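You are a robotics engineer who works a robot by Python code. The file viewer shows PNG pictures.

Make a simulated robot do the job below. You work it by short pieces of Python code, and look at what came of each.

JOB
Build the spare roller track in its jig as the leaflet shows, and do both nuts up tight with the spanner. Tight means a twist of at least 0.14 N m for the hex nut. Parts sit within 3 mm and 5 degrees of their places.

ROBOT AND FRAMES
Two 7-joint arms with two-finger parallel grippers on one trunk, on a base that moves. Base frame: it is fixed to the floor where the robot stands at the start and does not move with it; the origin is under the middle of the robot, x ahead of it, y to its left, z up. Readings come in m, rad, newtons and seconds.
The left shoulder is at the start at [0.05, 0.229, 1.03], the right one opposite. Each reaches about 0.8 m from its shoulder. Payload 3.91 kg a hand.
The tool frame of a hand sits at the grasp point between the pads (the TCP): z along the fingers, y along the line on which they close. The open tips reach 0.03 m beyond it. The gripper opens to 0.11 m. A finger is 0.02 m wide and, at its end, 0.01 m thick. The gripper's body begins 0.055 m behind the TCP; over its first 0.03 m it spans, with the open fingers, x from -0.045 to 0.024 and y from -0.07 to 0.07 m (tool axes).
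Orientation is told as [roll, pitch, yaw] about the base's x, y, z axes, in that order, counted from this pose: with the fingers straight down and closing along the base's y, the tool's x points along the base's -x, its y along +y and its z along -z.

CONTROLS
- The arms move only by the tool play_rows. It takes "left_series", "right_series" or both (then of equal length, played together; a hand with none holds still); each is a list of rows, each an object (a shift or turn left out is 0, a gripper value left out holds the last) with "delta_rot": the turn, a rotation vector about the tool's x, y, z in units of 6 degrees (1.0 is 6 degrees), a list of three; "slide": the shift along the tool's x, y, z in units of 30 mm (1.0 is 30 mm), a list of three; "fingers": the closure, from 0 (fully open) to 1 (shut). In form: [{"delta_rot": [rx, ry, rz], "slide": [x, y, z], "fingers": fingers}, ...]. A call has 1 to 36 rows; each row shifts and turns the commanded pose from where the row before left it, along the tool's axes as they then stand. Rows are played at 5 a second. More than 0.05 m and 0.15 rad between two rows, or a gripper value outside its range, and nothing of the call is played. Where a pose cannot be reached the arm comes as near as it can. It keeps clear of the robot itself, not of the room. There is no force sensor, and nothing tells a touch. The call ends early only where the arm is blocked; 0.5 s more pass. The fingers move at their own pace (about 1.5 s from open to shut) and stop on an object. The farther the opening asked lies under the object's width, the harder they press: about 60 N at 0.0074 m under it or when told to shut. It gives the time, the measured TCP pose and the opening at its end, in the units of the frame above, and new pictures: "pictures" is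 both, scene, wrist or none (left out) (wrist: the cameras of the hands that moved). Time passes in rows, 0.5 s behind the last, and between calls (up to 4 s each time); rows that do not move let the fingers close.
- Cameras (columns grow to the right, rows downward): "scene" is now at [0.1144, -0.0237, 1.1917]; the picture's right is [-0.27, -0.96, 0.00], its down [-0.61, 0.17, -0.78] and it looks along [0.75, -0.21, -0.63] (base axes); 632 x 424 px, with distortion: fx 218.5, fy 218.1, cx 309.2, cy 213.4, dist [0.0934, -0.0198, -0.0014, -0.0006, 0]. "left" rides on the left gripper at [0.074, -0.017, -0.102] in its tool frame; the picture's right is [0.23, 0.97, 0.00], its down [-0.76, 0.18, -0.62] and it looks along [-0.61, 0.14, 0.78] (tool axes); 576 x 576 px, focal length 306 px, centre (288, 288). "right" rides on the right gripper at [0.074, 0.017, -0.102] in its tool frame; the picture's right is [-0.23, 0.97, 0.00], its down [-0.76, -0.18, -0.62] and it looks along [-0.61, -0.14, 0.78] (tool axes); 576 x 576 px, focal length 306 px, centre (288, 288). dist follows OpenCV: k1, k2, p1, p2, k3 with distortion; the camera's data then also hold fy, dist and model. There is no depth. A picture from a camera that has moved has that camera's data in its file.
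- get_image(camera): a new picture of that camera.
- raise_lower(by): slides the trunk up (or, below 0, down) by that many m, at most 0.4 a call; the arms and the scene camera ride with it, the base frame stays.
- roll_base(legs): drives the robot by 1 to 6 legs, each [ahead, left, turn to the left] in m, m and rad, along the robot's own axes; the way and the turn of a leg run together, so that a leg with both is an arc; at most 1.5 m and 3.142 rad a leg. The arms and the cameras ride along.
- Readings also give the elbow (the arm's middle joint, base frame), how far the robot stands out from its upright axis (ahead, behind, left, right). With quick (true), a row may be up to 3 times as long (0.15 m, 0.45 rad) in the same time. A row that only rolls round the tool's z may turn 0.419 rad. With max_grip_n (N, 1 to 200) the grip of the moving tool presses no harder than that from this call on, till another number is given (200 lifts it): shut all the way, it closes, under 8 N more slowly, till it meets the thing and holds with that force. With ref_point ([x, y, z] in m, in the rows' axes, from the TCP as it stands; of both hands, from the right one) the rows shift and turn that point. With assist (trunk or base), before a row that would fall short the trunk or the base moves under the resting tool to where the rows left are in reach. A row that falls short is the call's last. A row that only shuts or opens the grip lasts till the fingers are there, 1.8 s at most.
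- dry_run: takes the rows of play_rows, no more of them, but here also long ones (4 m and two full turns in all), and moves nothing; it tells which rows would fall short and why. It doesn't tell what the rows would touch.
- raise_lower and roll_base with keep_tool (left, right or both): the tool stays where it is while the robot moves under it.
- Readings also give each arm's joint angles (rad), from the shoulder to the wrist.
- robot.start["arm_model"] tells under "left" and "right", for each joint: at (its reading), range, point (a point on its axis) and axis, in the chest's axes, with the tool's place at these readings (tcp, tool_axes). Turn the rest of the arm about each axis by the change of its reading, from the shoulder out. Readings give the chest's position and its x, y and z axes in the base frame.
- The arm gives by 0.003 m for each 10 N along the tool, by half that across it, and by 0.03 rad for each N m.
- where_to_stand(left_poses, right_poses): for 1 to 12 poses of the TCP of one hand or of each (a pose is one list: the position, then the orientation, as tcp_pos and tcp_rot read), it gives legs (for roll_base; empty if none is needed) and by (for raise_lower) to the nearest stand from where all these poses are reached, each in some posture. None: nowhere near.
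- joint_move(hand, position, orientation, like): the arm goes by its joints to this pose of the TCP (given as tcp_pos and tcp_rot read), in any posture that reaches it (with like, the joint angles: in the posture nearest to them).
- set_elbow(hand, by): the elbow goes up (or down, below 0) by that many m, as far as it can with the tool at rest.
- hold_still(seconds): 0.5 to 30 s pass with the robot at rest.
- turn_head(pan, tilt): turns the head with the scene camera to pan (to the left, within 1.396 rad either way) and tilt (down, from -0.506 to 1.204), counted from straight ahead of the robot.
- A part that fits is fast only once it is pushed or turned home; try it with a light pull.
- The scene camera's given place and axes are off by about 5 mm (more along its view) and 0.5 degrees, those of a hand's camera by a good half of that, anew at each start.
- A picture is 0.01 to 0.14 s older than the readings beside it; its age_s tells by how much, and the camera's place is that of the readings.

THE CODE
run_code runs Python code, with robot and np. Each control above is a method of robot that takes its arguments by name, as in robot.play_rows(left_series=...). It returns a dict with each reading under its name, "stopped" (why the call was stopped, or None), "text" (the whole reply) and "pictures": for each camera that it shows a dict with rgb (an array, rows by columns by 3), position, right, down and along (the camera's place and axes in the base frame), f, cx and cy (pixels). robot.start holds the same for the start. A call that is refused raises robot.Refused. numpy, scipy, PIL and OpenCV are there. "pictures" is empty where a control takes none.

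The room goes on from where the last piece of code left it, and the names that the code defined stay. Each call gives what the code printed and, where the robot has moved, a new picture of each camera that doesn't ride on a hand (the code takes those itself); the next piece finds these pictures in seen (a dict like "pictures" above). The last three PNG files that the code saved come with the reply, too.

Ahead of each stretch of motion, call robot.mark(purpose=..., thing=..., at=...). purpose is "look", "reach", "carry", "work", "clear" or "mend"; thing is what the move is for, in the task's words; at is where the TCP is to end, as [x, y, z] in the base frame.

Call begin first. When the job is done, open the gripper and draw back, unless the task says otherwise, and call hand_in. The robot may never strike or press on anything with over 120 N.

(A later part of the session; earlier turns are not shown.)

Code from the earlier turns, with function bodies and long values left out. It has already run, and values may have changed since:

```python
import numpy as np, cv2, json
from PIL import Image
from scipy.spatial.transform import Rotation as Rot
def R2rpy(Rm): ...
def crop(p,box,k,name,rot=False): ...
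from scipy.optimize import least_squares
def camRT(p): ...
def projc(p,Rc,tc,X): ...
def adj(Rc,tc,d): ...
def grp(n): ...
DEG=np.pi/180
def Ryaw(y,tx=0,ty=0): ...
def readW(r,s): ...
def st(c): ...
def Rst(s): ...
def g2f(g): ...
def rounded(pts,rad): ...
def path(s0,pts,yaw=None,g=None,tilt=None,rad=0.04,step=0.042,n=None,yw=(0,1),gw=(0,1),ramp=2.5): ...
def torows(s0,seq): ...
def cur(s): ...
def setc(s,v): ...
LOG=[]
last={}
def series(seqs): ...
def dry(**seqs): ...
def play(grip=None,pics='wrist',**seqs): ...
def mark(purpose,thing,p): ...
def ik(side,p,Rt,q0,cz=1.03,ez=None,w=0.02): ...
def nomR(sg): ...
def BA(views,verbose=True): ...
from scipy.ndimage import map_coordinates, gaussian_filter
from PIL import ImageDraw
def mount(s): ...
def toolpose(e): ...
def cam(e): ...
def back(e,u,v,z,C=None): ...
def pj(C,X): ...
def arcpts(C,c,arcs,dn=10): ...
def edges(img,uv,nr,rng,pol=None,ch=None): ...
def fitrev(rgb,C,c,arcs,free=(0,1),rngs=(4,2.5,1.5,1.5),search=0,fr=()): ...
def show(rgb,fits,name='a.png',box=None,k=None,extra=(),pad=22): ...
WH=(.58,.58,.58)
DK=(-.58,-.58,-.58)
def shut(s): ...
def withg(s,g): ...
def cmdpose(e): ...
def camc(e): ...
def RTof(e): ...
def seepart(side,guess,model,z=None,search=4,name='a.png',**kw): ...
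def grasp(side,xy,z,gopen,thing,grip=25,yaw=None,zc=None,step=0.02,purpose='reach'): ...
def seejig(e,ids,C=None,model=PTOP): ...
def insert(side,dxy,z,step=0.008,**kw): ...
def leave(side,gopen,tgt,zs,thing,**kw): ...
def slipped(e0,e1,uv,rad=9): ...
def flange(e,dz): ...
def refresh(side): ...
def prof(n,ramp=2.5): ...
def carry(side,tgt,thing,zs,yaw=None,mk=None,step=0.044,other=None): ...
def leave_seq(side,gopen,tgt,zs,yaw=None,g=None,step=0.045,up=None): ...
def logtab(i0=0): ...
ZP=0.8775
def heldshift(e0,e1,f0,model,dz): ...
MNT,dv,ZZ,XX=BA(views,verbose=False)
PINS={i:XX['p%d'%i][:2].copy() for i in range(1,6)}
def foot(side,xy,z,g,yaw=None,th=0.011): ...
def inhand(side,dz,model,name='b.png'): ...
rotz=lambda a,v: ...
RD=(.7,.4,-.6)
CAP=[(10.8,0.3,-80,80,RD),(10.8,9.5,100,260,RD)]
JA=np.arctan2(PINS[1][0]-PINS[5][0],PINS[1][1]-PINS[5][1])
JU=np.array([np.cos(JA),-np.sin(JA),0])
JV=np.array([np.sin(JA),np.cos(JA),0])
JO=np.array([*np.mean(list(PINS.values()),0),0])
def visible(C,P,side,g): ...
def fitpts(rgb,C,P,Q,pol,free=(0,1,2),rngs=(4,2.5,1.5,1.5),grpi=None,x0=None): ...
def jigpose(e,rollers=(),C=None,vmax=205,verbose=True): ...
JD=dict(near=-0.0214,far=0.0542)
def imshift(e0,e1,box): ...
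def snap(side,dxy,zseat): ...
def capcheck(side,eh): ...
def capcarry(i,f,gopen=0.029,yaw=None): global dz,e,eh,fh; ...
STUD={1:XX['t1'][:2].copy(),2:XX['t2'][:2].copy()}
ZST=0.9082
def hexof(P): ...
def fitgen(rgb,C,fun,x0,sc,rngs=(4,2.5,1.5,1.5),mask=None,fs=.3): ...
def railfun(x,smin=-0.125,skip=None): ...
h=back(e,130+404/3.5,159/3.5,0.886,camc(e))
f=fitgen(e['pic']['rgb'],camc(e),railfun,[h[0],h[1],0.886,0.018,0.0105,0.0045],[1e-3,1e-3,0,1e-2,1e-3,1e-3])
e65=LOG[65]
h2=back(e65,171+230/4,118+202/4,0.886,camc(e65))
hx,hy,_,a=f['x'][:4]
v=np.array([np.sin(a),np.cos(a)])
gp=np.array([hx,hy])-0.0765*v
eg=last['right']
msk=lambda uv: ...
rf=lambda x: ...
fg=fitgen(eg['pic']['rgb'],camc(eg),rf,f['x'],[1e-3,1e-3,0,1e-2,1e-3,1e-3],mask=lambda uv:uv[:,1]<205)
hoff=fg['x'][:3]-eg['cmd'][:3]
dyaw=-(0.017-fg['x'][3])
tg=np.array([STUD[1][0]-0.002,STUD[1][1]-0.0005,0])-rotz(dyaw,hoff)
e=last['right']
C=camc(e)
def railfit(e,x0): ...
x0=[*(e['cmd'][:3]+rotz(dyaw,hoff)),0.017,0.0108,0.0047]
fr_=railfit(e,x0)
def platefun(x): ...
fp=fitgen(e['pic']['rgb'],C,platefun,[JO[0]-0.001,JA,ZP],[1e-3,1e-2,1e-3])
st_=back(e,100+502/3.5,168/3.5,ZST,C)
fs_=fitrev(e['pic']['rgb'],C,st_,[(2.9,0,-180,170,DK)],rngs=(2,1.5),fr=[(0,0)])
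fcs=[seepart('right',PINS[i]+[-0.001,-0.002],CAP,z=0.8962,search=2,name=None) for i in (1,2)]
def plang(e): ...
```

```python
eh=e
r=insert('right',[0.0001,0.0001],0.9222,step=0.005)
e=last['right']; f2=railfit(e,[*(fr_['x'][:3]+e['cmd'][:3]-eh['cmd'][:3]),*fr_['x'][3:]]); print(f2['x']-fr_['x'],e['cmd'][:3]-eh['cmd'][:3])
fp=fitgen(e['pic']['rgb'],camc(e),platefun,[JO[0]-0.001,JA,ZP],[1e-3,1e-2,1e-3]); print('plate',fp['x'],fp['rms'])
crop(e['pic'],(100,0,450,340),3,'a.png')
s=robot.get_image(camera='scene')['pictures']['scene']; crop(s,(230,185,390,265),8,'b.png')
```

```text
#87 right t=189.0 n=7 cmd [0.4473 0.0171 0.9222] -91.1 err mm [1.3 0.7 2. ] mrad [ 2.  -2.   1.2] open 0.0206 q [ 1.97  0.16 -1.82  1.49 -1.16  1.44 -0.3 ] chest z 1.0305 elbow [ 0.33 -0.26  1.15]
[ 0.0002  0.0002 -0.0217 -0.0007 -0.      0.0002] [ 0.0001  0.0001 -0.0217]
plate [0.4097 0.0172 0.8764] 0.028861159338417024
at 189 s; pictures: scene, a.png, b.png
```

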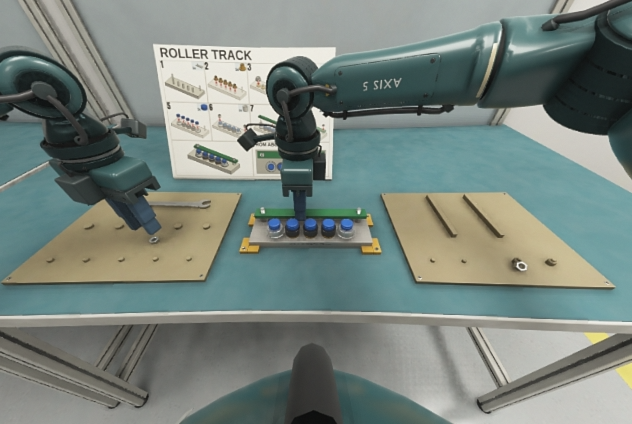

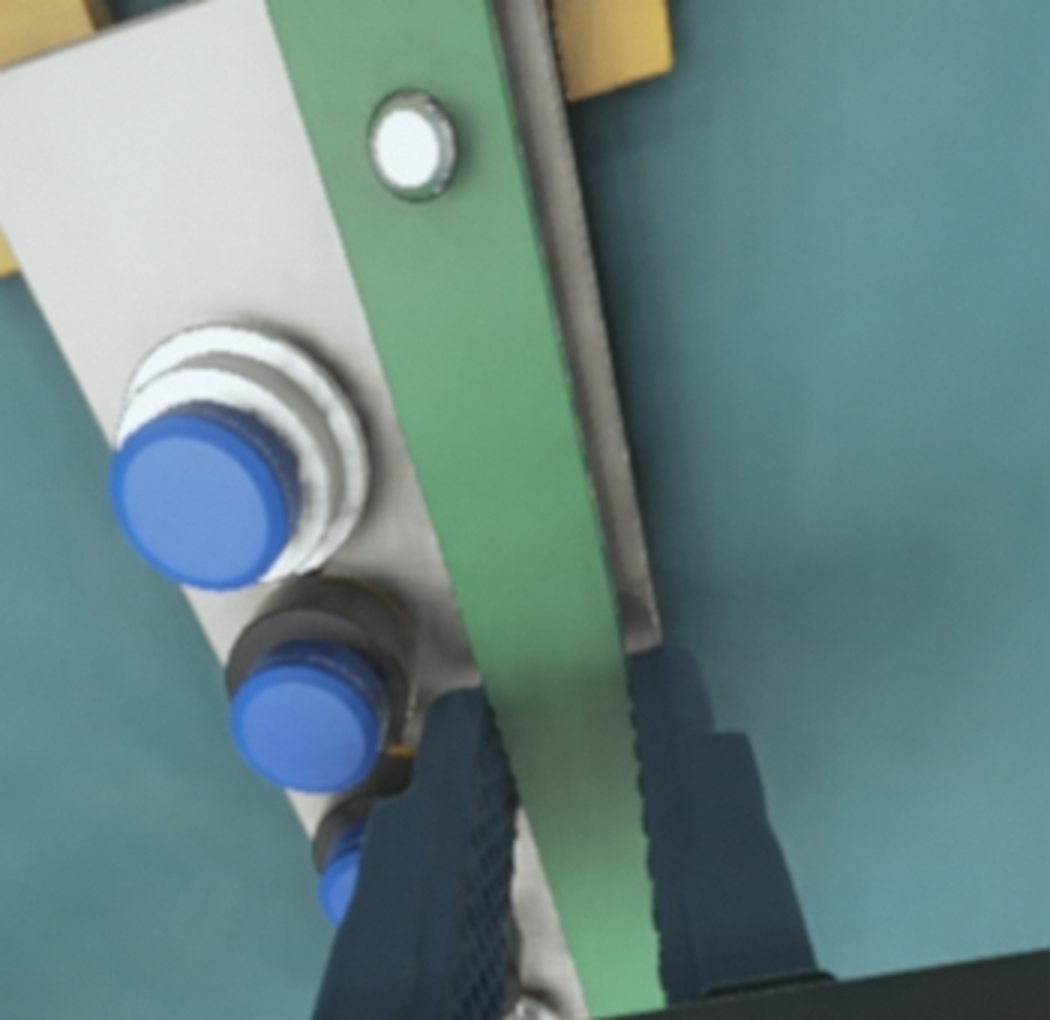

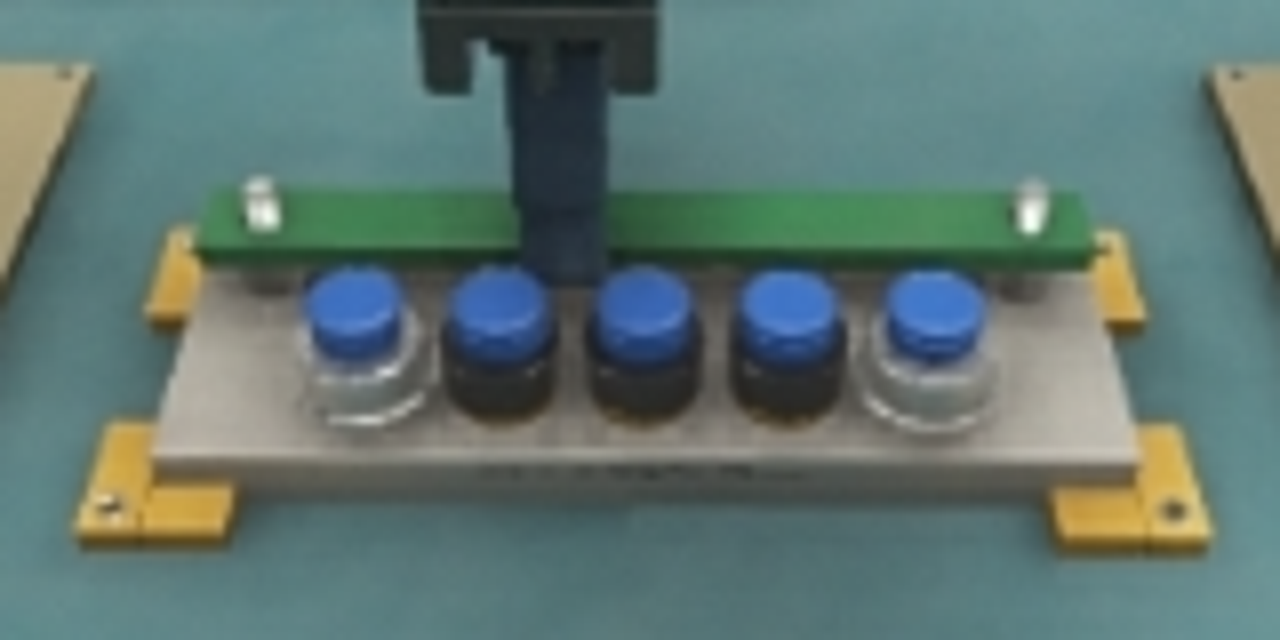

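```python
N2=np.array([0.3386,-0.3342,0.875]); ims=[];boxes={}
for i in (20,21,22,25,40,41,61,62,84,85):
    ee=LOG[i]; uv=pj(camc(ee),N2)[0]
    if 0<uv[0]<576 and 0<uv[1]<345:
        b=(int(uv[0])-25,int(uv[1])-25,int(uv[0])+25,int(uv[1])+25); boxes[i]=b
        im=Image.fromarray(ee['pic']['rgb']).crop(b).resize((400,400),Image.BICUBIC); ImageDraw.Draw(im).text((5,5),str(i),fill=(255,0,0)); ims.append(np.array(im))
print(boxes)
while len(ims)%4: ims.append(np.zeros_like(ims[0]))
Image.fromarray(np.vstack([np.hstack(ims[k:k+4]) for k in range(0,len(ims),4)])).save('a.png')
```

```text
{20: (186, 84, 236, 134), 21: (261, 49, 311, 99), 22: (261, 56, 311, 106), 25: (92, 276, 142, 326), 40: (319, 262, 369, 312), 41: (356, 286, 406, 336), 61: (213, 95, 263, 145), 62: (204, 110, 254, 160), 84: (159, 267, 209, 317), 85: (146, 299, 196, 349)}
at 189 s; pictures: a.png
```

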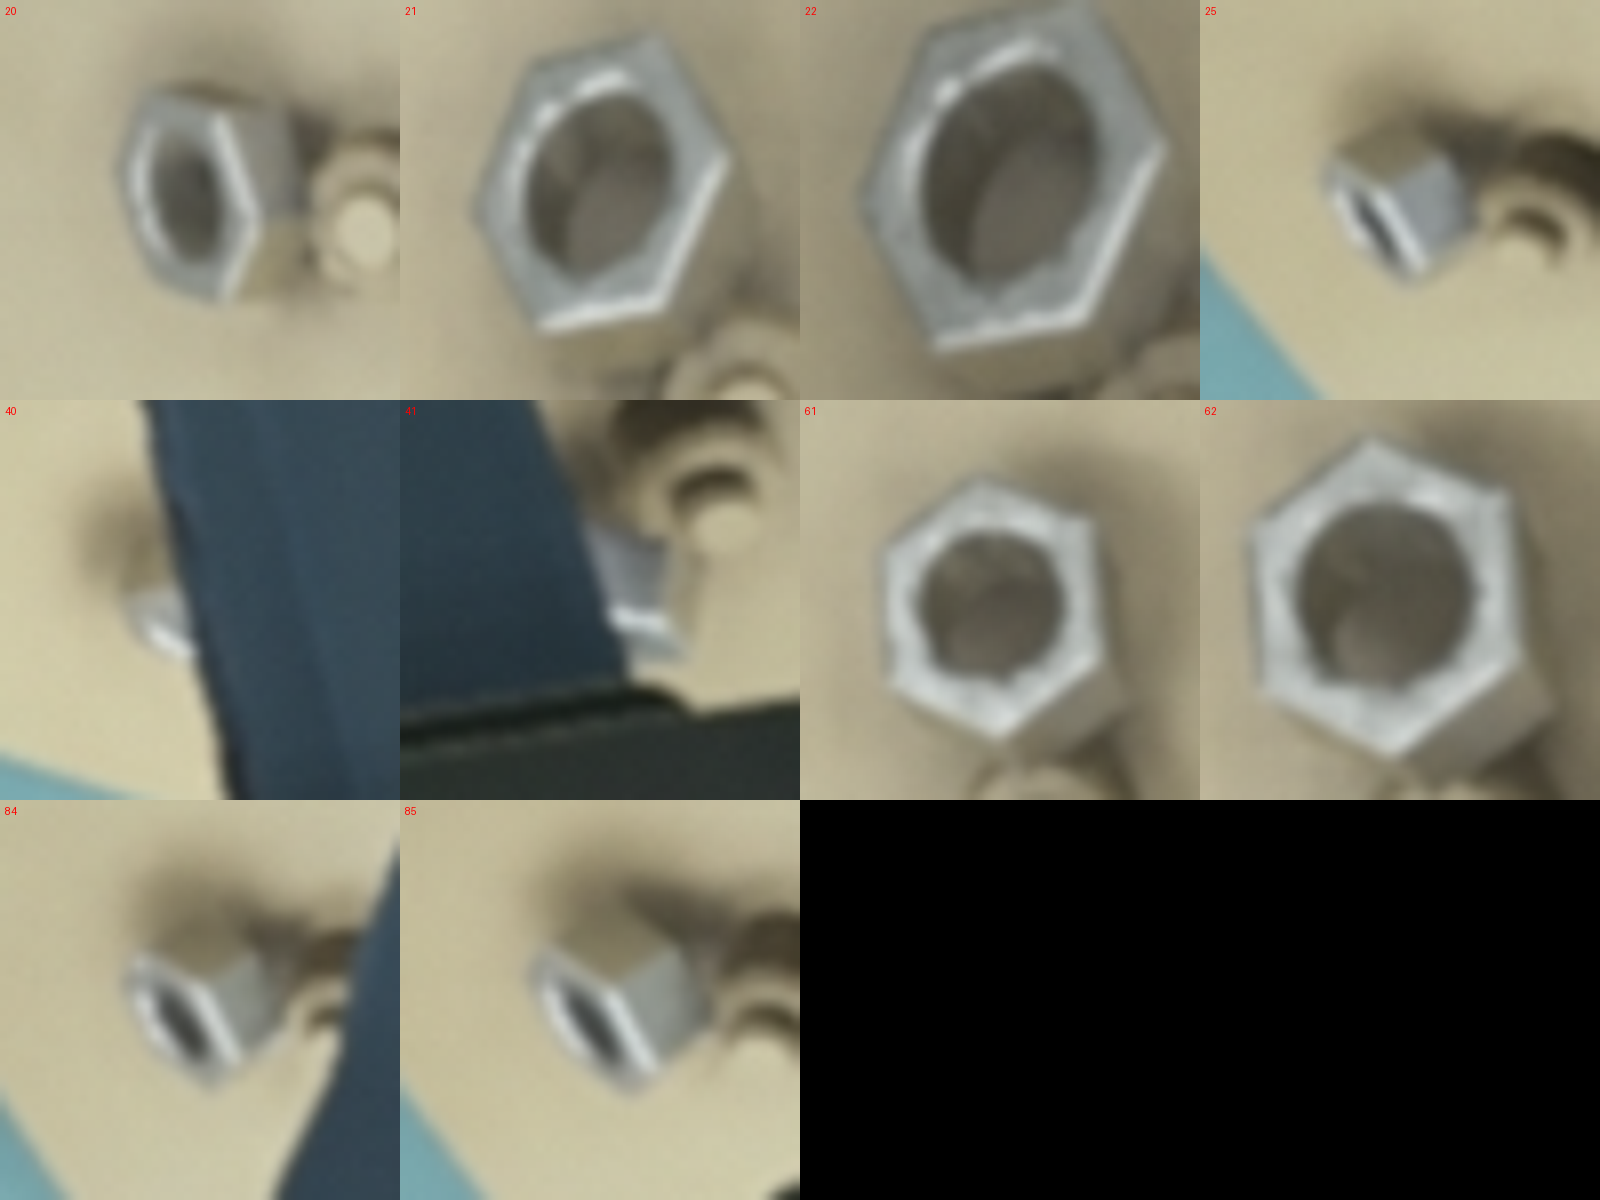

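```python
NC={21:[(259,30),(332,157),(264,308),(140,333),(72,215),(130,66)],22:[(288,-2),(368,143),(286,326),(134,354),(56,205),(127,35)],
    61:[(183,72),(293,120),(301,257),(202,342),(88,288),(81,151)],62:[(170,35),(309,91),(321,257),(192,360),(58,290),(48,120)],
    20:[(152,92),(222,112),(262,218),(228,303),(152,278),(113,172)],85:[(137,150),(215,185),(260,273),(232,297)]}
PG={20:(366,232),85:(358,265)}
def hexpts(c,rv,z=0.00325,r=0.0075):
    t=np.arange(6)*60*DEG; return c+Rot.from_rotvec(rv).apply(np.stack([r*np.cos(t),r*np.sin(t),z+0*t],1))
def nres(x):
    out=[]; 
    for k,(i,pts) in enumerate(NC.items()):
        Rc,tc=camc(LOG[i]); d=x[6+3*k:9+3*k]; uv=pj((Rc,tc+d),hexpts(x[:3],x[3:6])); ob=np.array(pts)/8+boxes[i][:2]
        j=np.linalg.norm(ob[:,None]-uv[None],axis=2).argmin(1); out+=[((uv[j]-ob)/0.4).ravel(),d/0.0007]
    return np.concatenate(out)
best=None
for a in (0,15,30,45):
    rv=(Rot.from_rotvec([0,-0.45,0])*Rot.from_euler('z',a*DEG)).as_rotvec()
    s=least_squares(nres,np.r_[0.3395,-0.3345,0.8745,rv,np.zeros(3*len(NC))],x_scale=np.r_[[1e-3]*3,[.1]*3,[1e-3]*3*len(NC)],loss='soft_l1')
    if best is None or s.cost<best.cost: best=s
x=best.x; nc=x[:3]; nR=Rot.from_rotvec(x[3:6]).as_matrix(); nn=nR[:,2]
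print(best.cost,nc,'axis',nn,'tilt',np.arccos(nn[2])/DEG,'toward',np.arctan2(nn[1],nn[0])/DEG); print(x[6:].reshape(-1,3)*1e3)
print('bottom corners\n',hexpts(nc,x[3:6],-0.00325))
for k in range(3):
    t=(30+60*k)*DEG; fl=nR@[np.cos(t),np.sin(t),0]; print('flat normal',fl,np.arctan2(fl[1],fl[0])/DEG)
print('peg',back(LOG[61],169+295/4,120+130/4,0.8787,camc(LOG[61])),back(LOG[20],186+366/8,84+232/8,0.8787,camc(LOG[20])))
```

```text
25.377040992626608 [ 0.3396 -0.3344  0.8737] axis [-0.5361  0.1412  0.8323] tilt 33.66759757461515 toward 165.24669343714194
[[ 0.2168 -0.3491  0.0671]
 [-0.4999 -0.6417  0.0928]
 [-0.1753  0.6036 -0.074 ]
 [ 0.2631  0.6771  0.0844]
 [-0.0337 -0.5421  0.2357]
 [ 0.1613  0.2929 -0.4736]]
bottom corners
 [[ 0.3466 -0.33    0.8735]
 [ 0.3408 -0.3275  0.8693]
 [ 0.3356 -0.3323  0.8668]
 [ 0.3362 -0.3396  0.8684]
 [ 0.3419 -0.3421  0.8726]
 [ 0.3471 -0.3373  0.8751]]
flat normal [0.3556 0.9319 0.071 ] 69.11611867273155
flat normal [-0.4853  0.7552 -0.4407] 122.72255733992607
flat normal [-0.8408 -0.1767 -0.5116] -168.12911854310673
peg [ 0.3507 -0.3393  0.8787] [ 0.3506 -0.3384  0.8787]
at 189 s; pictures: none, as the robot has not moved
```

```python
yt=np.array([0.3556,0.9319,0]); yt/=np.linalg.norm(yt); zt=-(nn-(nn@yt)*yt); zt/=np.linalg.norm(zt); xt=np.cross(yt,zt); RN=np.stack([xt,yt,zt],1)
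yawN=np.arctan2(-yt[0],yt[1]); tiltN=Rot.from_matrix(RN@Ryaw(yawN).T).as_rotvec(); print(yawN/DEG,tiltN,np.linalg.norm(tiltN)/DEG,xt,zt)
pN=nc+zt*(0.001-0.03)-xt*0.003; print(pN)
for cz in (1.03,1.13,1.2):
  for bk in (0,0.03):
    for ez in (-0.03,0.03,0.08):
        q,err,el=ik('right',pN-zt*bk,RN,[2.,1.25,-1.76,2.3,-1.36,1.2,-2.],cz=cz,ez=cz+ez); print(cz,bk,np.round(q,2),round(err,4),np.round(el,2))
c0=cur('right'); pre=pN-zt*0.03
sq=withg(c0,0.026); sq+=path(sq[-1],[[c0[0],c0[1],0.97],[pre[0]-0.005,pre[1]+0.003,0.96],pre],yaw=yawN,tilt=tiltN[:2],g=0.022,yw=(0.2,0.97),rad=((0.02,0.04),(0.04,0.03)),step=0.045,ramp=(2.5,4))
print(len(sq),dry(right=sq+[np.array([*pN,*sq[-1][3:]])]))
```

```text
-20.886154542029203 [-0.2085 -0.5465 -0.    ] 33.51603693568487 [-0.7789  0.2972 -0.5522] [ 0.5159 -0.1969 -0.8337]
[ 0.327  -0.3295  0.8995]
1.03 0 [ 0.39  1.45 -0.17  2.51 -1.98  1.65 -1.87] 0.026 [ 0.08 -0.54  1.  ]
1.03 0 [ 2.29  1.54 -2.12  2.51 -1.94  1.53 -1.82] 0.026 [ 0.08 -0.54  1.04]
1.03 0 [ 2.72  1.51 -2.57  2.51 -1.93  1.5  -1.8 ] 0.026 [ 0.08 -0.54  1.05]
1.03 0.03 [ 0.61  1.43 -0.24  2.51 -1.84  1.77 -1.87] 0.033 [ 0.09 -0.54  1.  ]
1.03 0.03 [ 2.39  1.53 -2.07  2.51 -1.79  1.61 -1.83] 0.033 [ 0.08 -0.54  1.05]
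1.03 0.03 [ 2.87  1.49 -2.57  2.51 -1.78  1.57 -1.81] 0.033 [ 0.08 -0.54  1.06]
1.13 0 [ 0.19  1.5  -0.53  2.51 -2.45  1.34 -1.68] 0.0206 [ 0.07 -0.54  1.1 ]
1.13 0 [ 2.18  1.5  -2.57  2.51 -2.44  1.26 -1.58] 0.0206 [ 0.09 -0.54  1.14]
1.13 0 [ 2.18  1.49 -2.57  2.51 -2.44  1.26 -1.57] 0.0206 [ 0.09 -0.54  1.14]
1.13 0.03 [ 0.14  1.49 -0.35  2.51 -2.3   1.41 -1.75] 0.0392 [ 0.07 -0.54  1.1 ]
1.13 0.03 [ 2.32  1.51 -2.57  2.51 -2.28  1.31 -1.66] 0.0391 [ 0.08 -0.54  1.14]
1.13 0.03 [ 2.31  1.5  -2.57  2.51 -2.28  1.31 -1.65] 0.0391 [ 0.09 -0.54  1.14]
1.2 0 [ 0.92  1.47 -1.59  2.48 -2.78  1.24 -1.45] 0.0 [ 0.09 -0.54  1.17]
1.2 0 [ 1.84  1.39 -2.57  2.48 -2.79  1.19 -1.3 ] 0.0002 [ 0.12 -0.53  1.2 ]
1.2 0 [ 1.84  1.38 -2.57  2.48 -2.79  1.19 -1.3 ] 0.0005 [ 0.12 -0.53  1.2 ]
1.2 0.03 [ 0.76  1.49 -1.36  2.51 -2.71  1.27 -1.5 ] 0.0166 [ 0.08 -0.54  1.17]
1.2 0.03 [ 1.92  1.43 -2.57  2.51 -2.71  1.21 -1.37] 0.0166 [ 0.11 -0.53  1.2 ]
1.2 0.03 [ 1.92  1.43 -2.57  2.51 -2.71  1.22 -1.37] 0.0165 [ 0.11 -0.53  1.2 ]
17 right hand would fall short: row 13, 14, 15, 16 (row 13: joint 4 at its end (1 is at the shoulder); short by 0.023 m and 0.087 rad; the last pose is in reach with the trunk moved by -0.1 m; with assist the robot looks for a place from which the rows are in reach)
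at 189 s; pictures: scene
```

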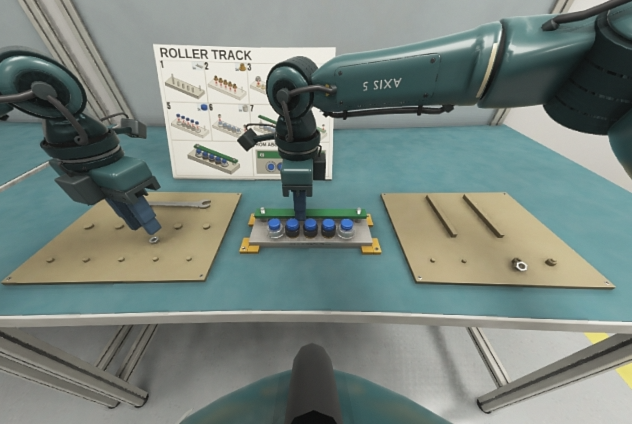

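```python
c0=cur('right'); sl=withg(c0,0.0262)
tg=[nc[0]-0.001,nc[1],0.93]
sl+=path(sl[-1],[[c0[0],c0[1],0.975],[tg[0],tg[1],0.955],tg],yaw=yawN,g=0.023,yw=(0.25,0.97),gw=(0.3,0.8),rad=((0.025,0.04),(0.04,0.02)),step=0.045,ramp=(3,4))
print(np.array(sl)[:6,:3]); t=dry(right=sl+[np.array([*tg[:2],0.899,*sl[-1][3:]])]); print(t); assert t.startswith('every')
mark('reach','hex nut',tg); r=play(right=sl)
e=last['right']; C=camc(e)
show(e['pic']['rgb'],[dict(uv=pj(C,hexpts(nc,x[3:6])))],extra=foot('right',nc,0.872,0.021),pad=30,k=8)
s=robot.get_image(camera='scene')['pictures']['scene']; crop(s,(230,185,390,265),8,'b.png')
```

```text
[[ 0.4473  0.0171  0.9222]
 [ 0.4473  0.0171  0.928 ]
 [ 0.4473  0.0171  0.9453]
 [ 0.4438  0.0055  0.9692]
 [ 0.4337 -0.0271  0.9725]
 [ 0.4234 -0.0602  0.9706]]
every row is in reach
#88 right t=193.1 n=17 cmd [ 0.3386 -0.3344  0.93  ] -20.9 err mm [0.  1.1 1.3] mrad [ 0.9 -0.4 -1.5] open 0.0234 q [ 2.01  1.39 -1.72  2.17 -1.34  1.76 -1.98] chest z 1.0315 elbow [ 0.12 -0.53  1.06]
box (219, 161, 361, 269) k 8
at 193 s; pictures: scene, a.png, b.png
```

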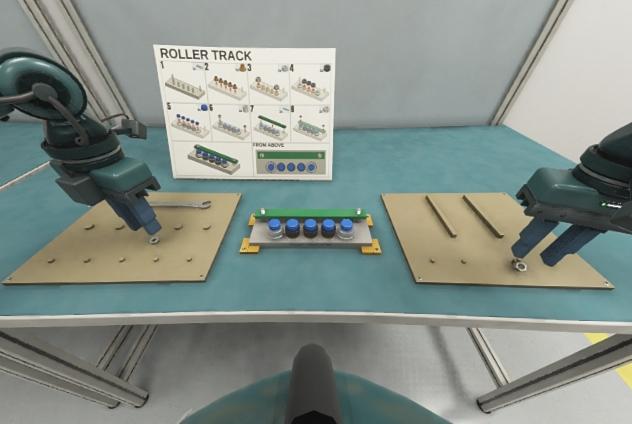

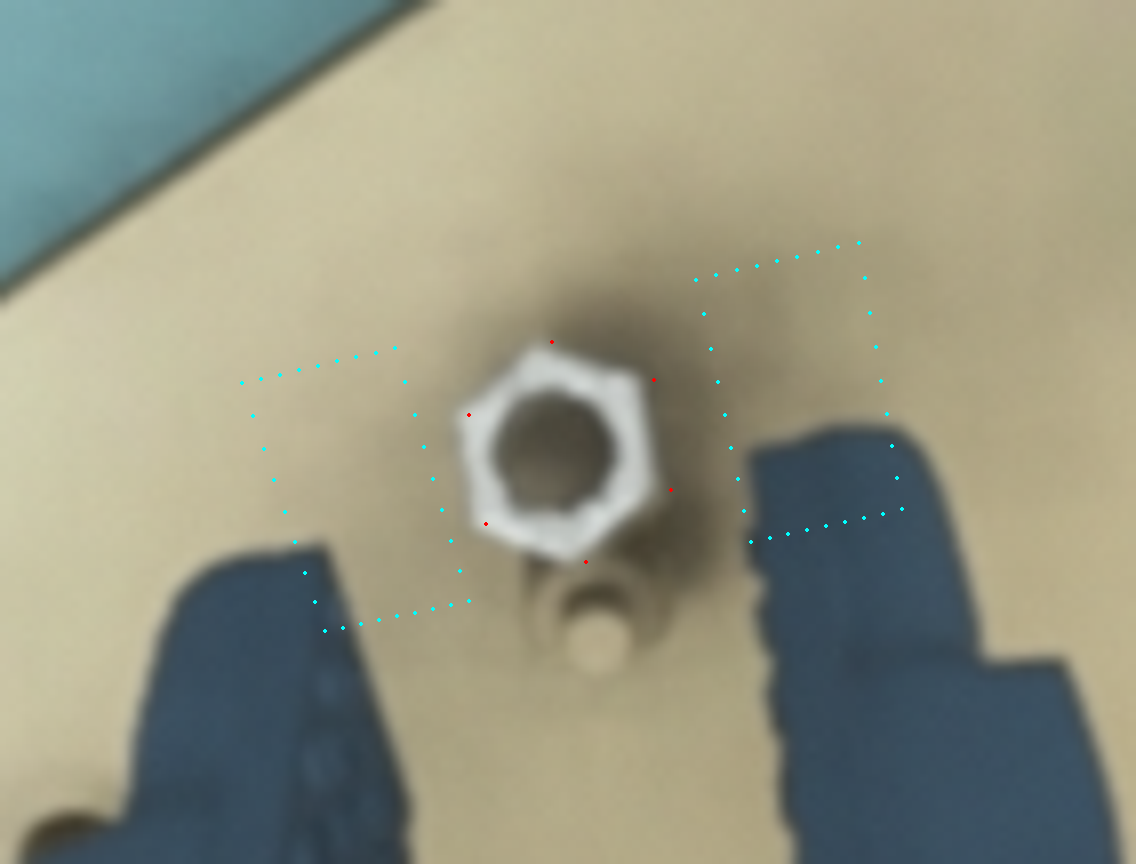

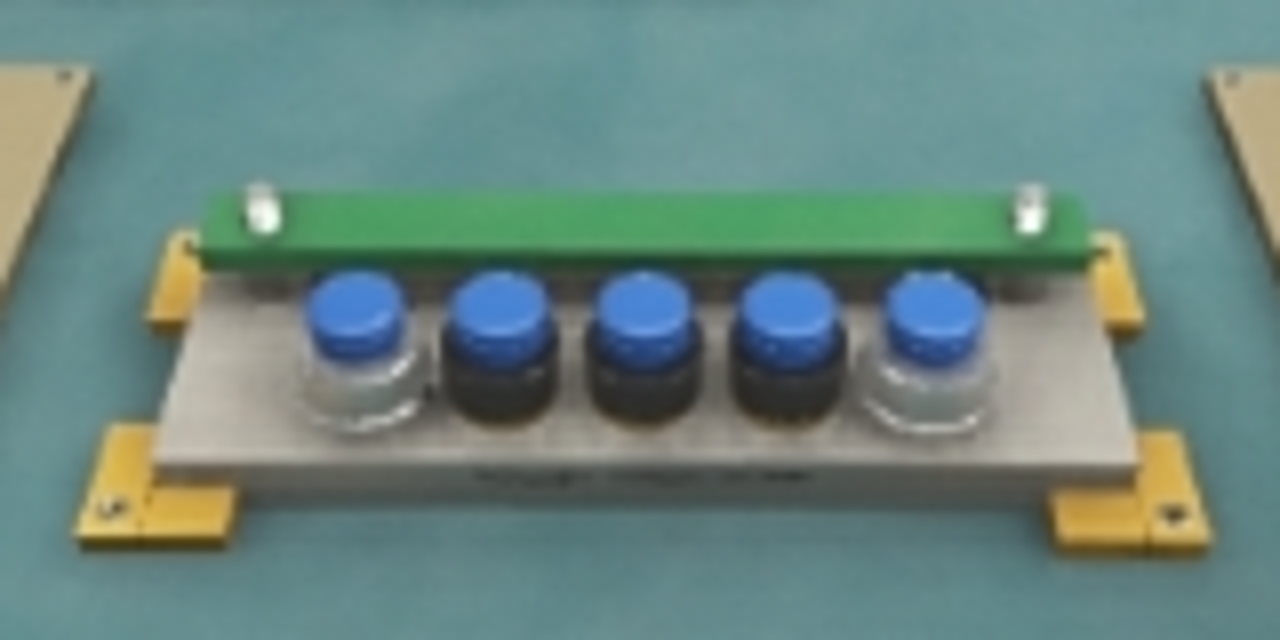

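```python
def hexfun(x,bore=True,polo=(0,0,0),polb=(0,0,0),skip=()):
    cx,cy,z,a,af,br=x; c=np.array([cx,cy,z]); P=[];Q=[];pol=[]
    for k in range(6):
        if k in skip: continue
        t=a+(30+60*k)*DEG; n=np.array([np.cos(t),np.sin(t),0]); w=np.array([-n[1],n[0],0])
        p=c+n*af+np.linspace(-.0026,.0026,6)[:,None]*w; P.append(p);Q.append(p+n*1e-4); pol+=[polo]*6
    if bore:
        t=np.arange(0,360,15)*DEG; d=np.stack([np.cos(t),np.sin(t),0*t],1); P.append(c+br*d);Q.append(c+(br+1e-4)*d); pol+=[polb]*len(t)
    return np.vstack(P),np.vstack(Q),pol
ZBT=0.8678
e=refresh('left')
f=fitgen(e['pic']['rgb'],camc(e),lambda x:hexfun(x,polo=DK,polb=WH),[0.4055,0.2884,ZBT+0.0065,e['cmd'][3],0.0065,0.0043],[1e-3,1e-3,0,.1,1e-3,1e-3]); print(f['x'],f['x'][3]/DEG,f['rms'])
show(e['pic']['rgb'],[f],'c.png',k=10)
r=grasp('left',f['x'][:2],0.8998,0.021,'hex nut',grip=12,yaw=f['x'][3])
eg=last['left']; crop(eg['pic'],(250,190,330,280),12,'a.png')
```

```text
#89 left rest err mm [-2.8 -0.4 -0.9] [-2.2  0.9 -1.3] age 0.022 0.023
[0.4052 0.2894 0.8743 2.8    0.0064 0.0043] 160.4310365076719 0.14015371070757843
box (257, 183, 325, 250) k 10
#90 left t=194.8 n=3 cmd [0.4052 0.2894 0.8998] 160.4 err mm [-2.1  0.1  0.9] mrad [-1.6  1.6  2. ] open 0.0125 q [ 2.22  1.08 -2.15  2.   -1.3   1.46  0.48] chest z 1.0297 elbow [0.18 0.49 1.12]
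at 195 s; pictures: scene, c.png, a.png
```

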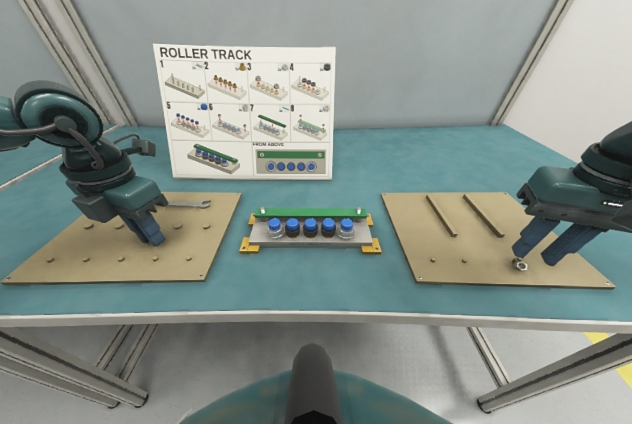

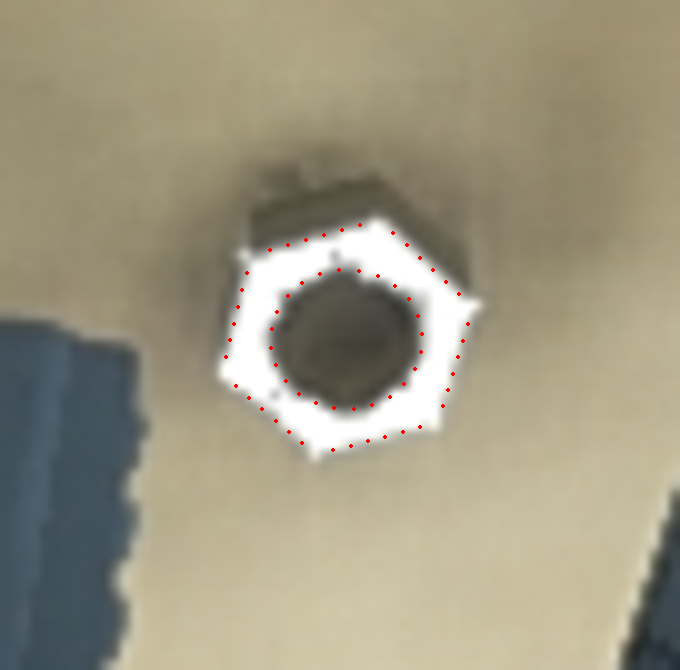

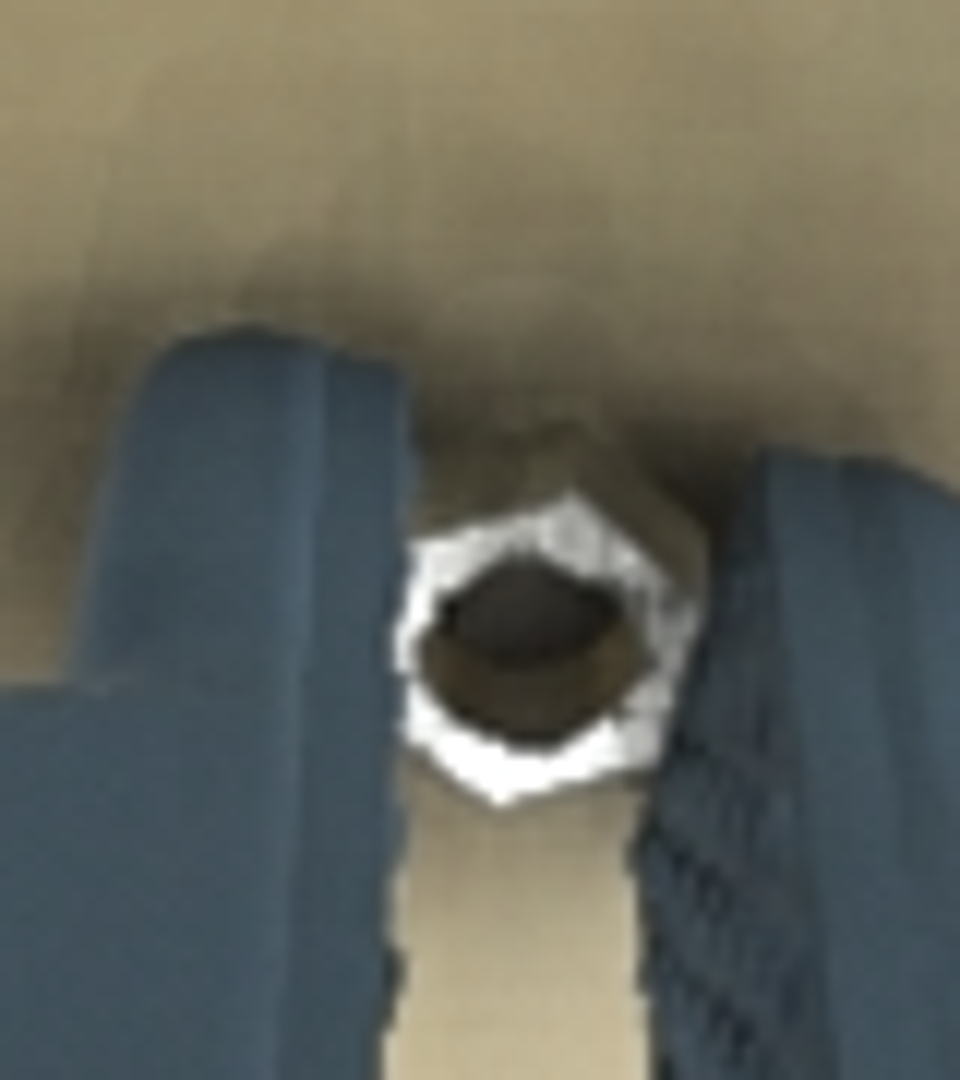

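```python
dzn=0.8998-ZBT
fg=fitgen(eg['pic']['rgb'],camc(eg),lambda x:hexfun(x,polo=DK,polb=WH,skip=(1,4)),[*eg['cmd'][:2],ZBT+0.0065,eg['cmd'][3],0.0064,0.0043],[1e-3,1e-3,0,.1,0,0]); print(fg['x'][:3]-eg['cmd'][:3],(fg['x'][3]-eg['cmd'][3])/DEG,fg['rms'])
off=rotz(270*DEG-eg['cmd'][3],fg['x'][:3]-eg['cmd'][:3])
tg=[STUD[1][0]+0.0012-off[0],STUD[1][1]+0.0003-off[1],ZST+0.014+dzn]
c0=cur('left'); sl=path(c0,[[c0[0],c0[1],0.968],[tg[0],tg[1],0.968],tg],yaw=270*DEG,yw=(0.03,1),rad=((0.05,0.05),(0.04,0.012)),step=0.04,ramp=(2,4))
sq=sl+[np.array([*tg[:2],0.938,y*DEG,0,0,0]) for y in (270,170,70,-30)]; t=dry(left=sq); print(len(sl),t); assert t.startswith('every')
mark('carry','hex nut',[*tg[:2],ZST+dzn]); r=play(left=sl)
e=last['left']; crop(e['pic'],(190,130,410,330),5,'a.png')
```

```text
[ 0.0007 -0.0002 -0.0255] 2.8132066014367414 0.28886256132109756
17 every row is in reach
#91 left t=198.5 n=17 cmd [0.4521 0.0928 0.9542] 270.0 err mm [-1.3 -0.6 -0.6] mrad [ 1.   3.  -4.2] open 0.0125 q [ 2.29  0.38 -2.15  1.67 -0.92  1.3   2.57] chest z 1.0297 elbow [0.28 0.33 1.21]
at 199 s; pictures: scene, a.png
```

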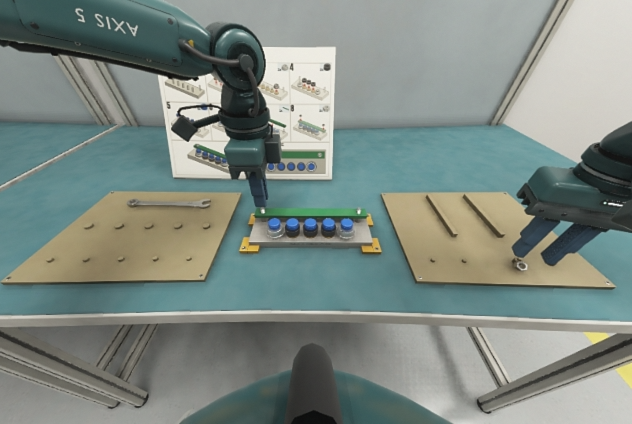

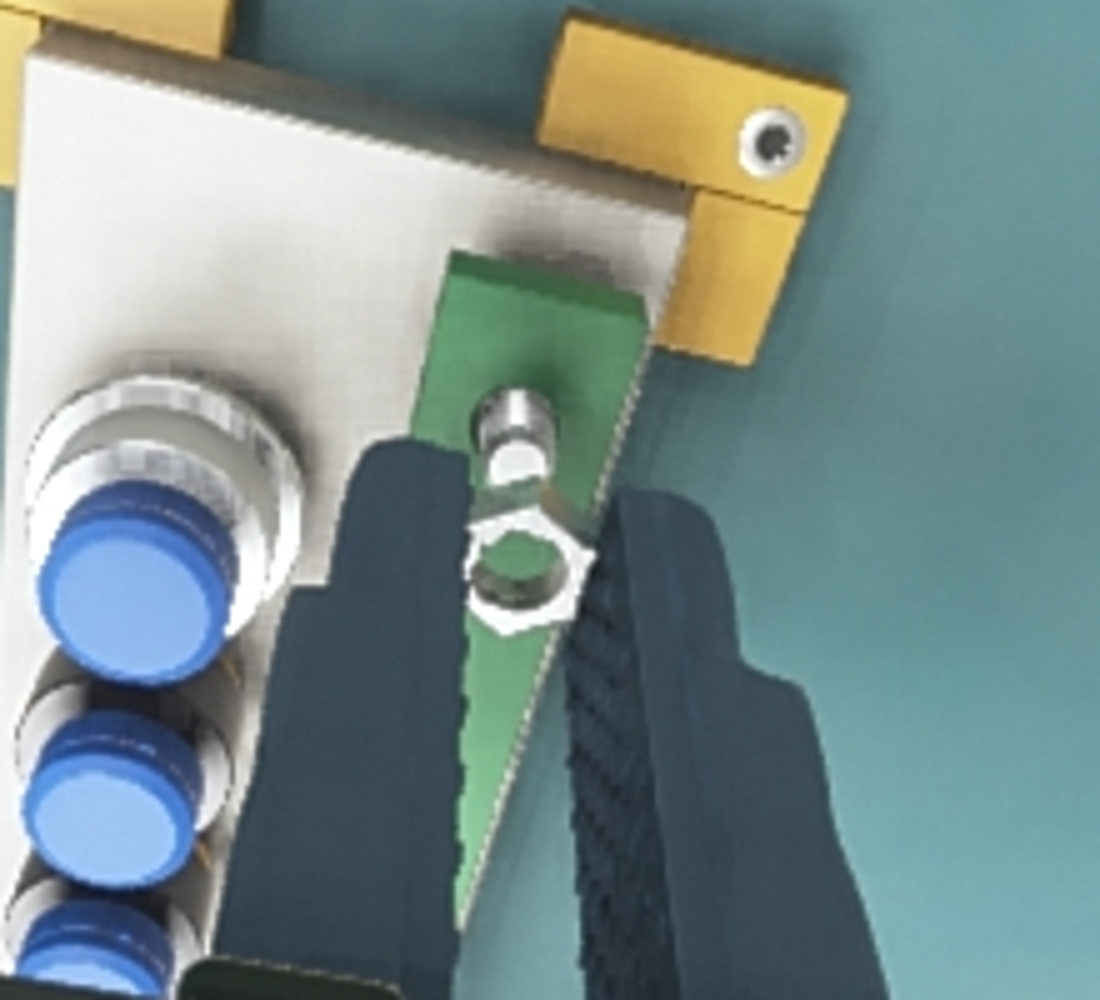

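```python
C=camc(e); zt_=e['cmd'][2]-dzn+0.0065
fh=fitgen(e['pic']['rgb'],C,lambda x:hexfun(x,polo=DK,polb=WH,skip=(1,4)),[*(e['cmd'][:2]+off[:2]),zt_,e['cmd'][3],0.0064,0.0043],[1e-3,1e-3,0,.1,0,0],rngs=(2,1.5,1)); print('nut',fh['x'][:3]-e['cmd'][:3],(fh['x'][3]-e['cmd'][3])/DEG,fh['rms'])
fs_=fitrev(e['pic']['rgb'],C,back(e,190+517/5,130+463/5,ZST,C),[(3.05,0,-100,100,DK)],rngs=(2,1.5)); print('stud',fs_['c'],(fs_['c'][:2]-STUD[1])*1e3)
for n,uv in dict(Jfl=(773,143),Pfl=(688,215),Pnl=(25,56)).items(): print(n,(back(e,190+uv[0]/5,130+uv[1]/5,XX[n][2],C)-XX[n])*1e3)
fc=seepart('left',PINS[1]+[0.001,0],CAP,z=0.8962,search=2,name=None); print((fc['c'][:2]-PINS[1])*1e3)
print('rail corners',back(e,190+447/5,130+275/5,0.8995,C),back(e,190+648/5,130+322/5,0.8995,C))
print('correction',(fs_['c'][:2]-fh['x'][:2])*1e3)
show(e['pic']['rgb'],[fh,fs_],k=12,pad=18)
```

```text
nut [-0.0004  0.0008 -0.0255] 1.3188610655976114 0.2184328586946279
stud [0.4516 0.0943 0.9082] [0.6597 1.0798]
Jfl [1.2698 1.5165 0.    ]
Pfl [0.3882 0.9157 0.    ]
Pnl [-0.0372  0.1633  0.    ]
part [0.4128 0.0666 0.8962] from cmd mm [-39.4 -26.2 -58. ] rms 0.13 w 0.75
[0.4372 0.1524]
rail corners [0.4404 0.1097 0.8995] [0.4621 0.1095 0.8995]
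correction [-0.1515  0.7117]
box (263, 200, 325, 274) k 12
at 199 s; pictures: a.png
```

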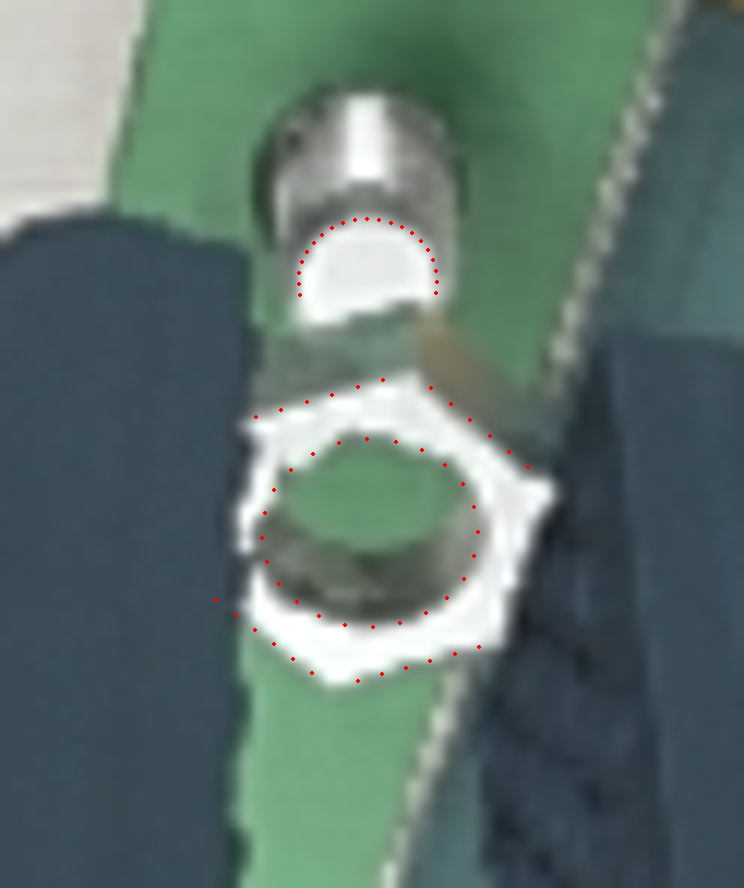

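```python
def platepose(e,x0=None,name=None,verbose=True):
    C=camc(e); caps=[np.array([*PINS[i],z]) for i in PINS for z in (0.885,0.894,0.905)]
    P=[];Q=[]
    for u,sg in ((JD['near'],-1),(JD['far'],1)):
        p=JO+u*JU+np.arange(-0.082,0.0821,0.002)[:,None]*JV+[0,0,ZP]; P.append(p);Q.append(p+sg*1e-4*JU)
    pol=[(-1,0,0)]*sum(len(p) for p in P)
    for sg in (-1,1):
        p=JO+sg*0.1147*JV+np.arange(-0.018,0.052,0.002)[:,None]*JU+[0,0,ZP]; P.append(p);Q.append(p+sg*1e-4*JV); pol+=[(0,0,0)]*len(p)
    P,Q,pol=np.vstack(P),np.vstack(Q),np.array(pol); ok=np.ones(len(P),bool); d=C[1]-P
    for z,rr in ((0.884,0.019),(0.8945,0.016),(0.906,0.0125)):
        X=P+d*((z-P[:,2])/d[:,2])[:,None]
        for i in PINS: ok&=np.linalg.norm(X[:,:2]-PINS[i],axis=1)>rr
    for z in (0.891,0.8995):
        X=P+d*((z-P[:,2])/d[:,2])[:,None]-JO; ok&=~((abs(X@JU-0.0384)<0.0125)&(abs(X@JV)<0.1125))
    uv=pj(C,P); ok&=(uv[:,0]>6)&(uv[:,0]<570)&(uv[:,1]>6)&(uv[:,1]<305+(uv[:,0]-60)*0.15)&~((uv[:,1]>205)&(abs(uv[:,0]-295)<40+(uv[:,1]-205)*0.55))
    P,Q,pol=P[ok],Q[ok],pol[ok]
    for i in PINS:
        p,q,_=arcpts(C,np.array([*PINS[i],0.8962]),[(10.8,0.3,-80,80),(10.8,9.5,100,260)]); uv=pj(C,p)
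        ok=(uv[:,0]>6)&(uv[:,0]<570)&(uv[:,1]>6)&(uv[:,1]<300)&~((uv[:,1]>205)&(abs(uv[:,0]-295)<40+(uv[:,1]-205)*0.55))
        P=np.vstack([P,p[ok]]);Q=np.vstack([Q,q[ok]]);pol=np.vstack([pol,np.tile(RD,(ok.sum(),1))])
    if x0 is None: x0=e['cmd'][:3]-toolpose(e)[1]
    f=fitpts(e['pic']['rgb'],C,P,Q,pol,x0=x0); f['hand']=e['cmd'][:3]-f['d']
    if verbose: print('hand by jig',f['hand'],'minus cmd',np.round(-f['d']*1e3,2),'rms',round(f['rms'],2),'n',len(P))
    if name: show(e['pic']['rgb'],[f],name,k=3)
    return f
platepose(LOG[77]); platepose(LOG[91])
eh=e
r=insert('left',[-0.0002,0.0008],ZST+dzn-0.0035,step=0.005)
e=last['left']; f=platepose(e,name='b.png'); print(imshift(eh,e,(283,232,310,258)))
crop(e['pic'],(240,170,350,290),9,'a.png')
```

```text
hand by jig [0.4505 0.0935 0.948 ] minus cmd [-1.39 -0.43 -0.24] rms 0.17 n 146
hand by jig [0.4512 0.0912 0.9515] minus cmd [-0.89 -1.67 -2.74] rms 0.12 n 131
#92 left t=199.9 n=6 cmd [0.4519 0.0936 0.9367] 270.0 err mm [-2.3 -0.5  0.2] mrad [ 2.   3.  -6.2] open 0.0126 q [ 2.26  0.38 -2.17  1.69 -0.94  1.26  2.58] chest z 1.0297 elbow [0.28 0.33 1.21]
hand by jig [0.4508 0.0921 0.9343] minus cmd [-1.13 -1.49 -2.37] rms 0.15 n 110
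box (158, 130, 347, 345) k 3
(array([ 0.2 , -0.18], dtype=float32), 0.746)
at 200 s; pictures: scene, b.png, a.png
```

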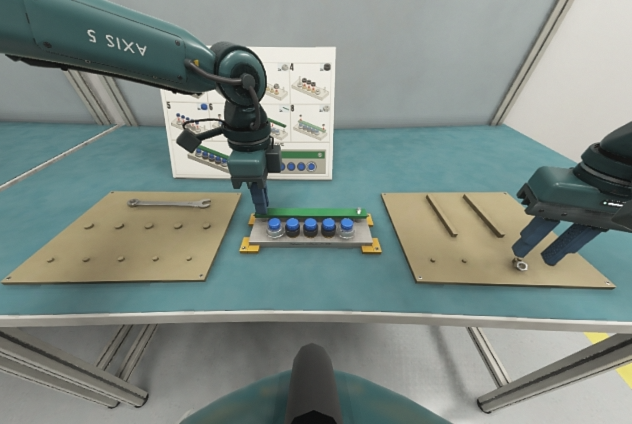

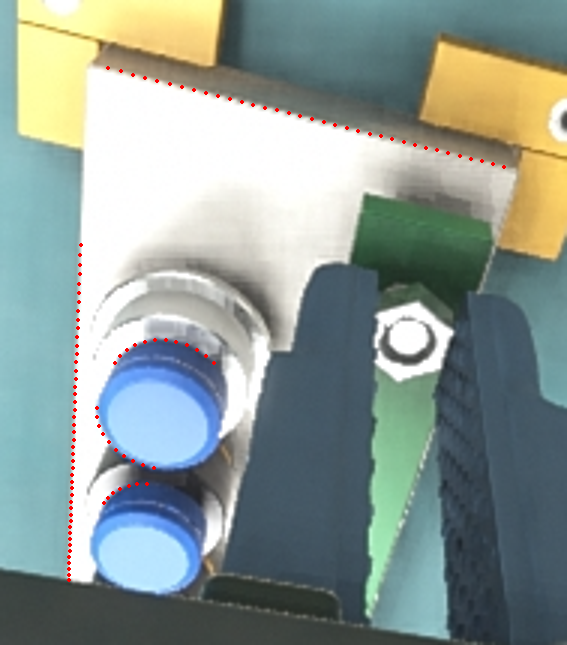

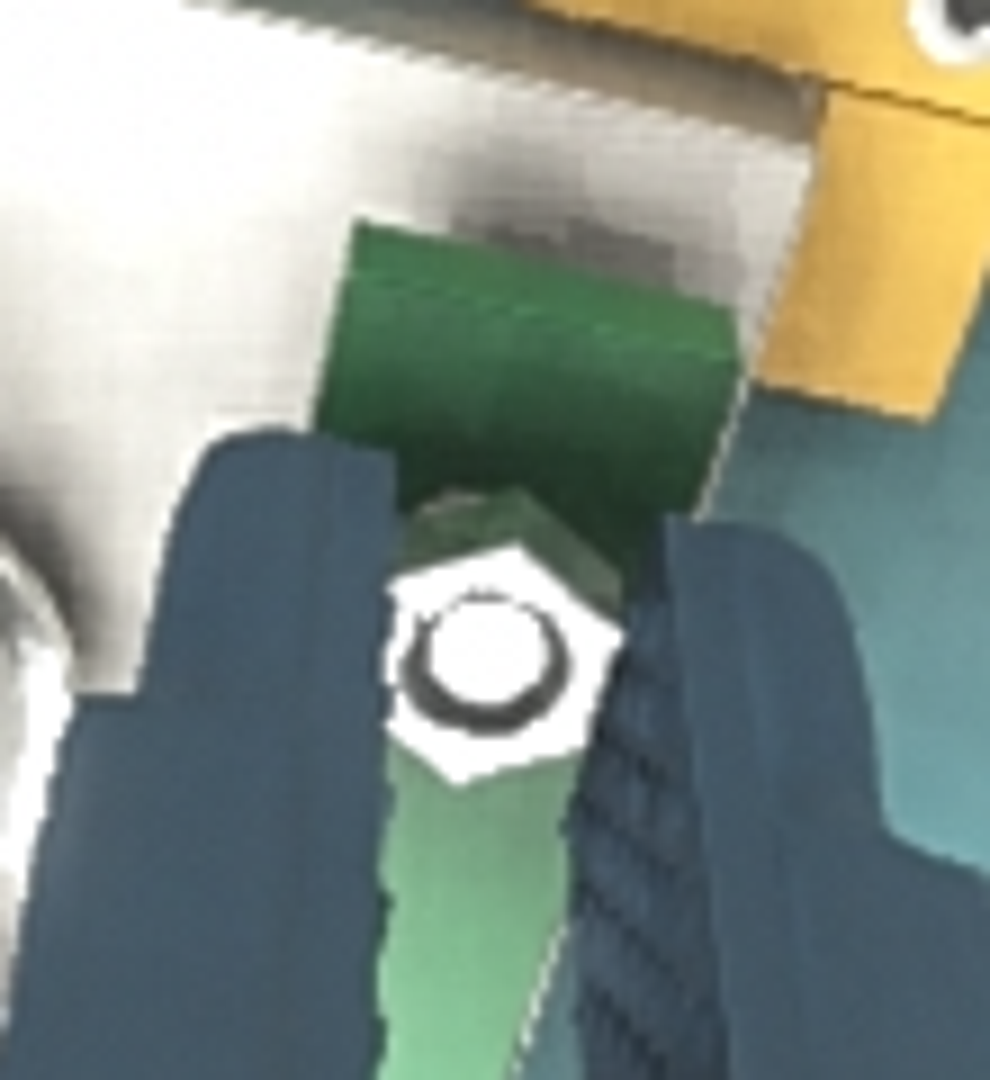

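```python
ea=e
r=play(left=path(cur('left'),[[*cur('left')[:2],0.9337]],step=0.0015,ramp=1))
e=last['left']; f=platepose(e); print(imshift(ea,e,(283,232,310,258)),imshift(ea,e,(272,185,330,212)))
crop(e['pic'],(240,170,350,290),9,'a.png')
```

```text
#93 left t=200.8 n=4 cmd [0.4519 0.0936 0.9337] 270.0 err mm [-2.3 -0.5  3.2] mrad [ 2.  -3.  -4.2] open 0.0125 q [ 2.26  0.38 -2.17  1.7  -0.94  1.26  2.58] chest z 1.0298 elbow [0.28 0.33 1.21]
hand by jig [0.4507 0.0926 0.9349] minus cmd [-1.24 -1.07  1.23] rms 0.13 n 108
(array([-0.03,  0.02], dtype=float32), 0.994) (array([-0.12, -0.02], dtype=float32), 0.998)
at 201 s; pictures: scene, a.png
```

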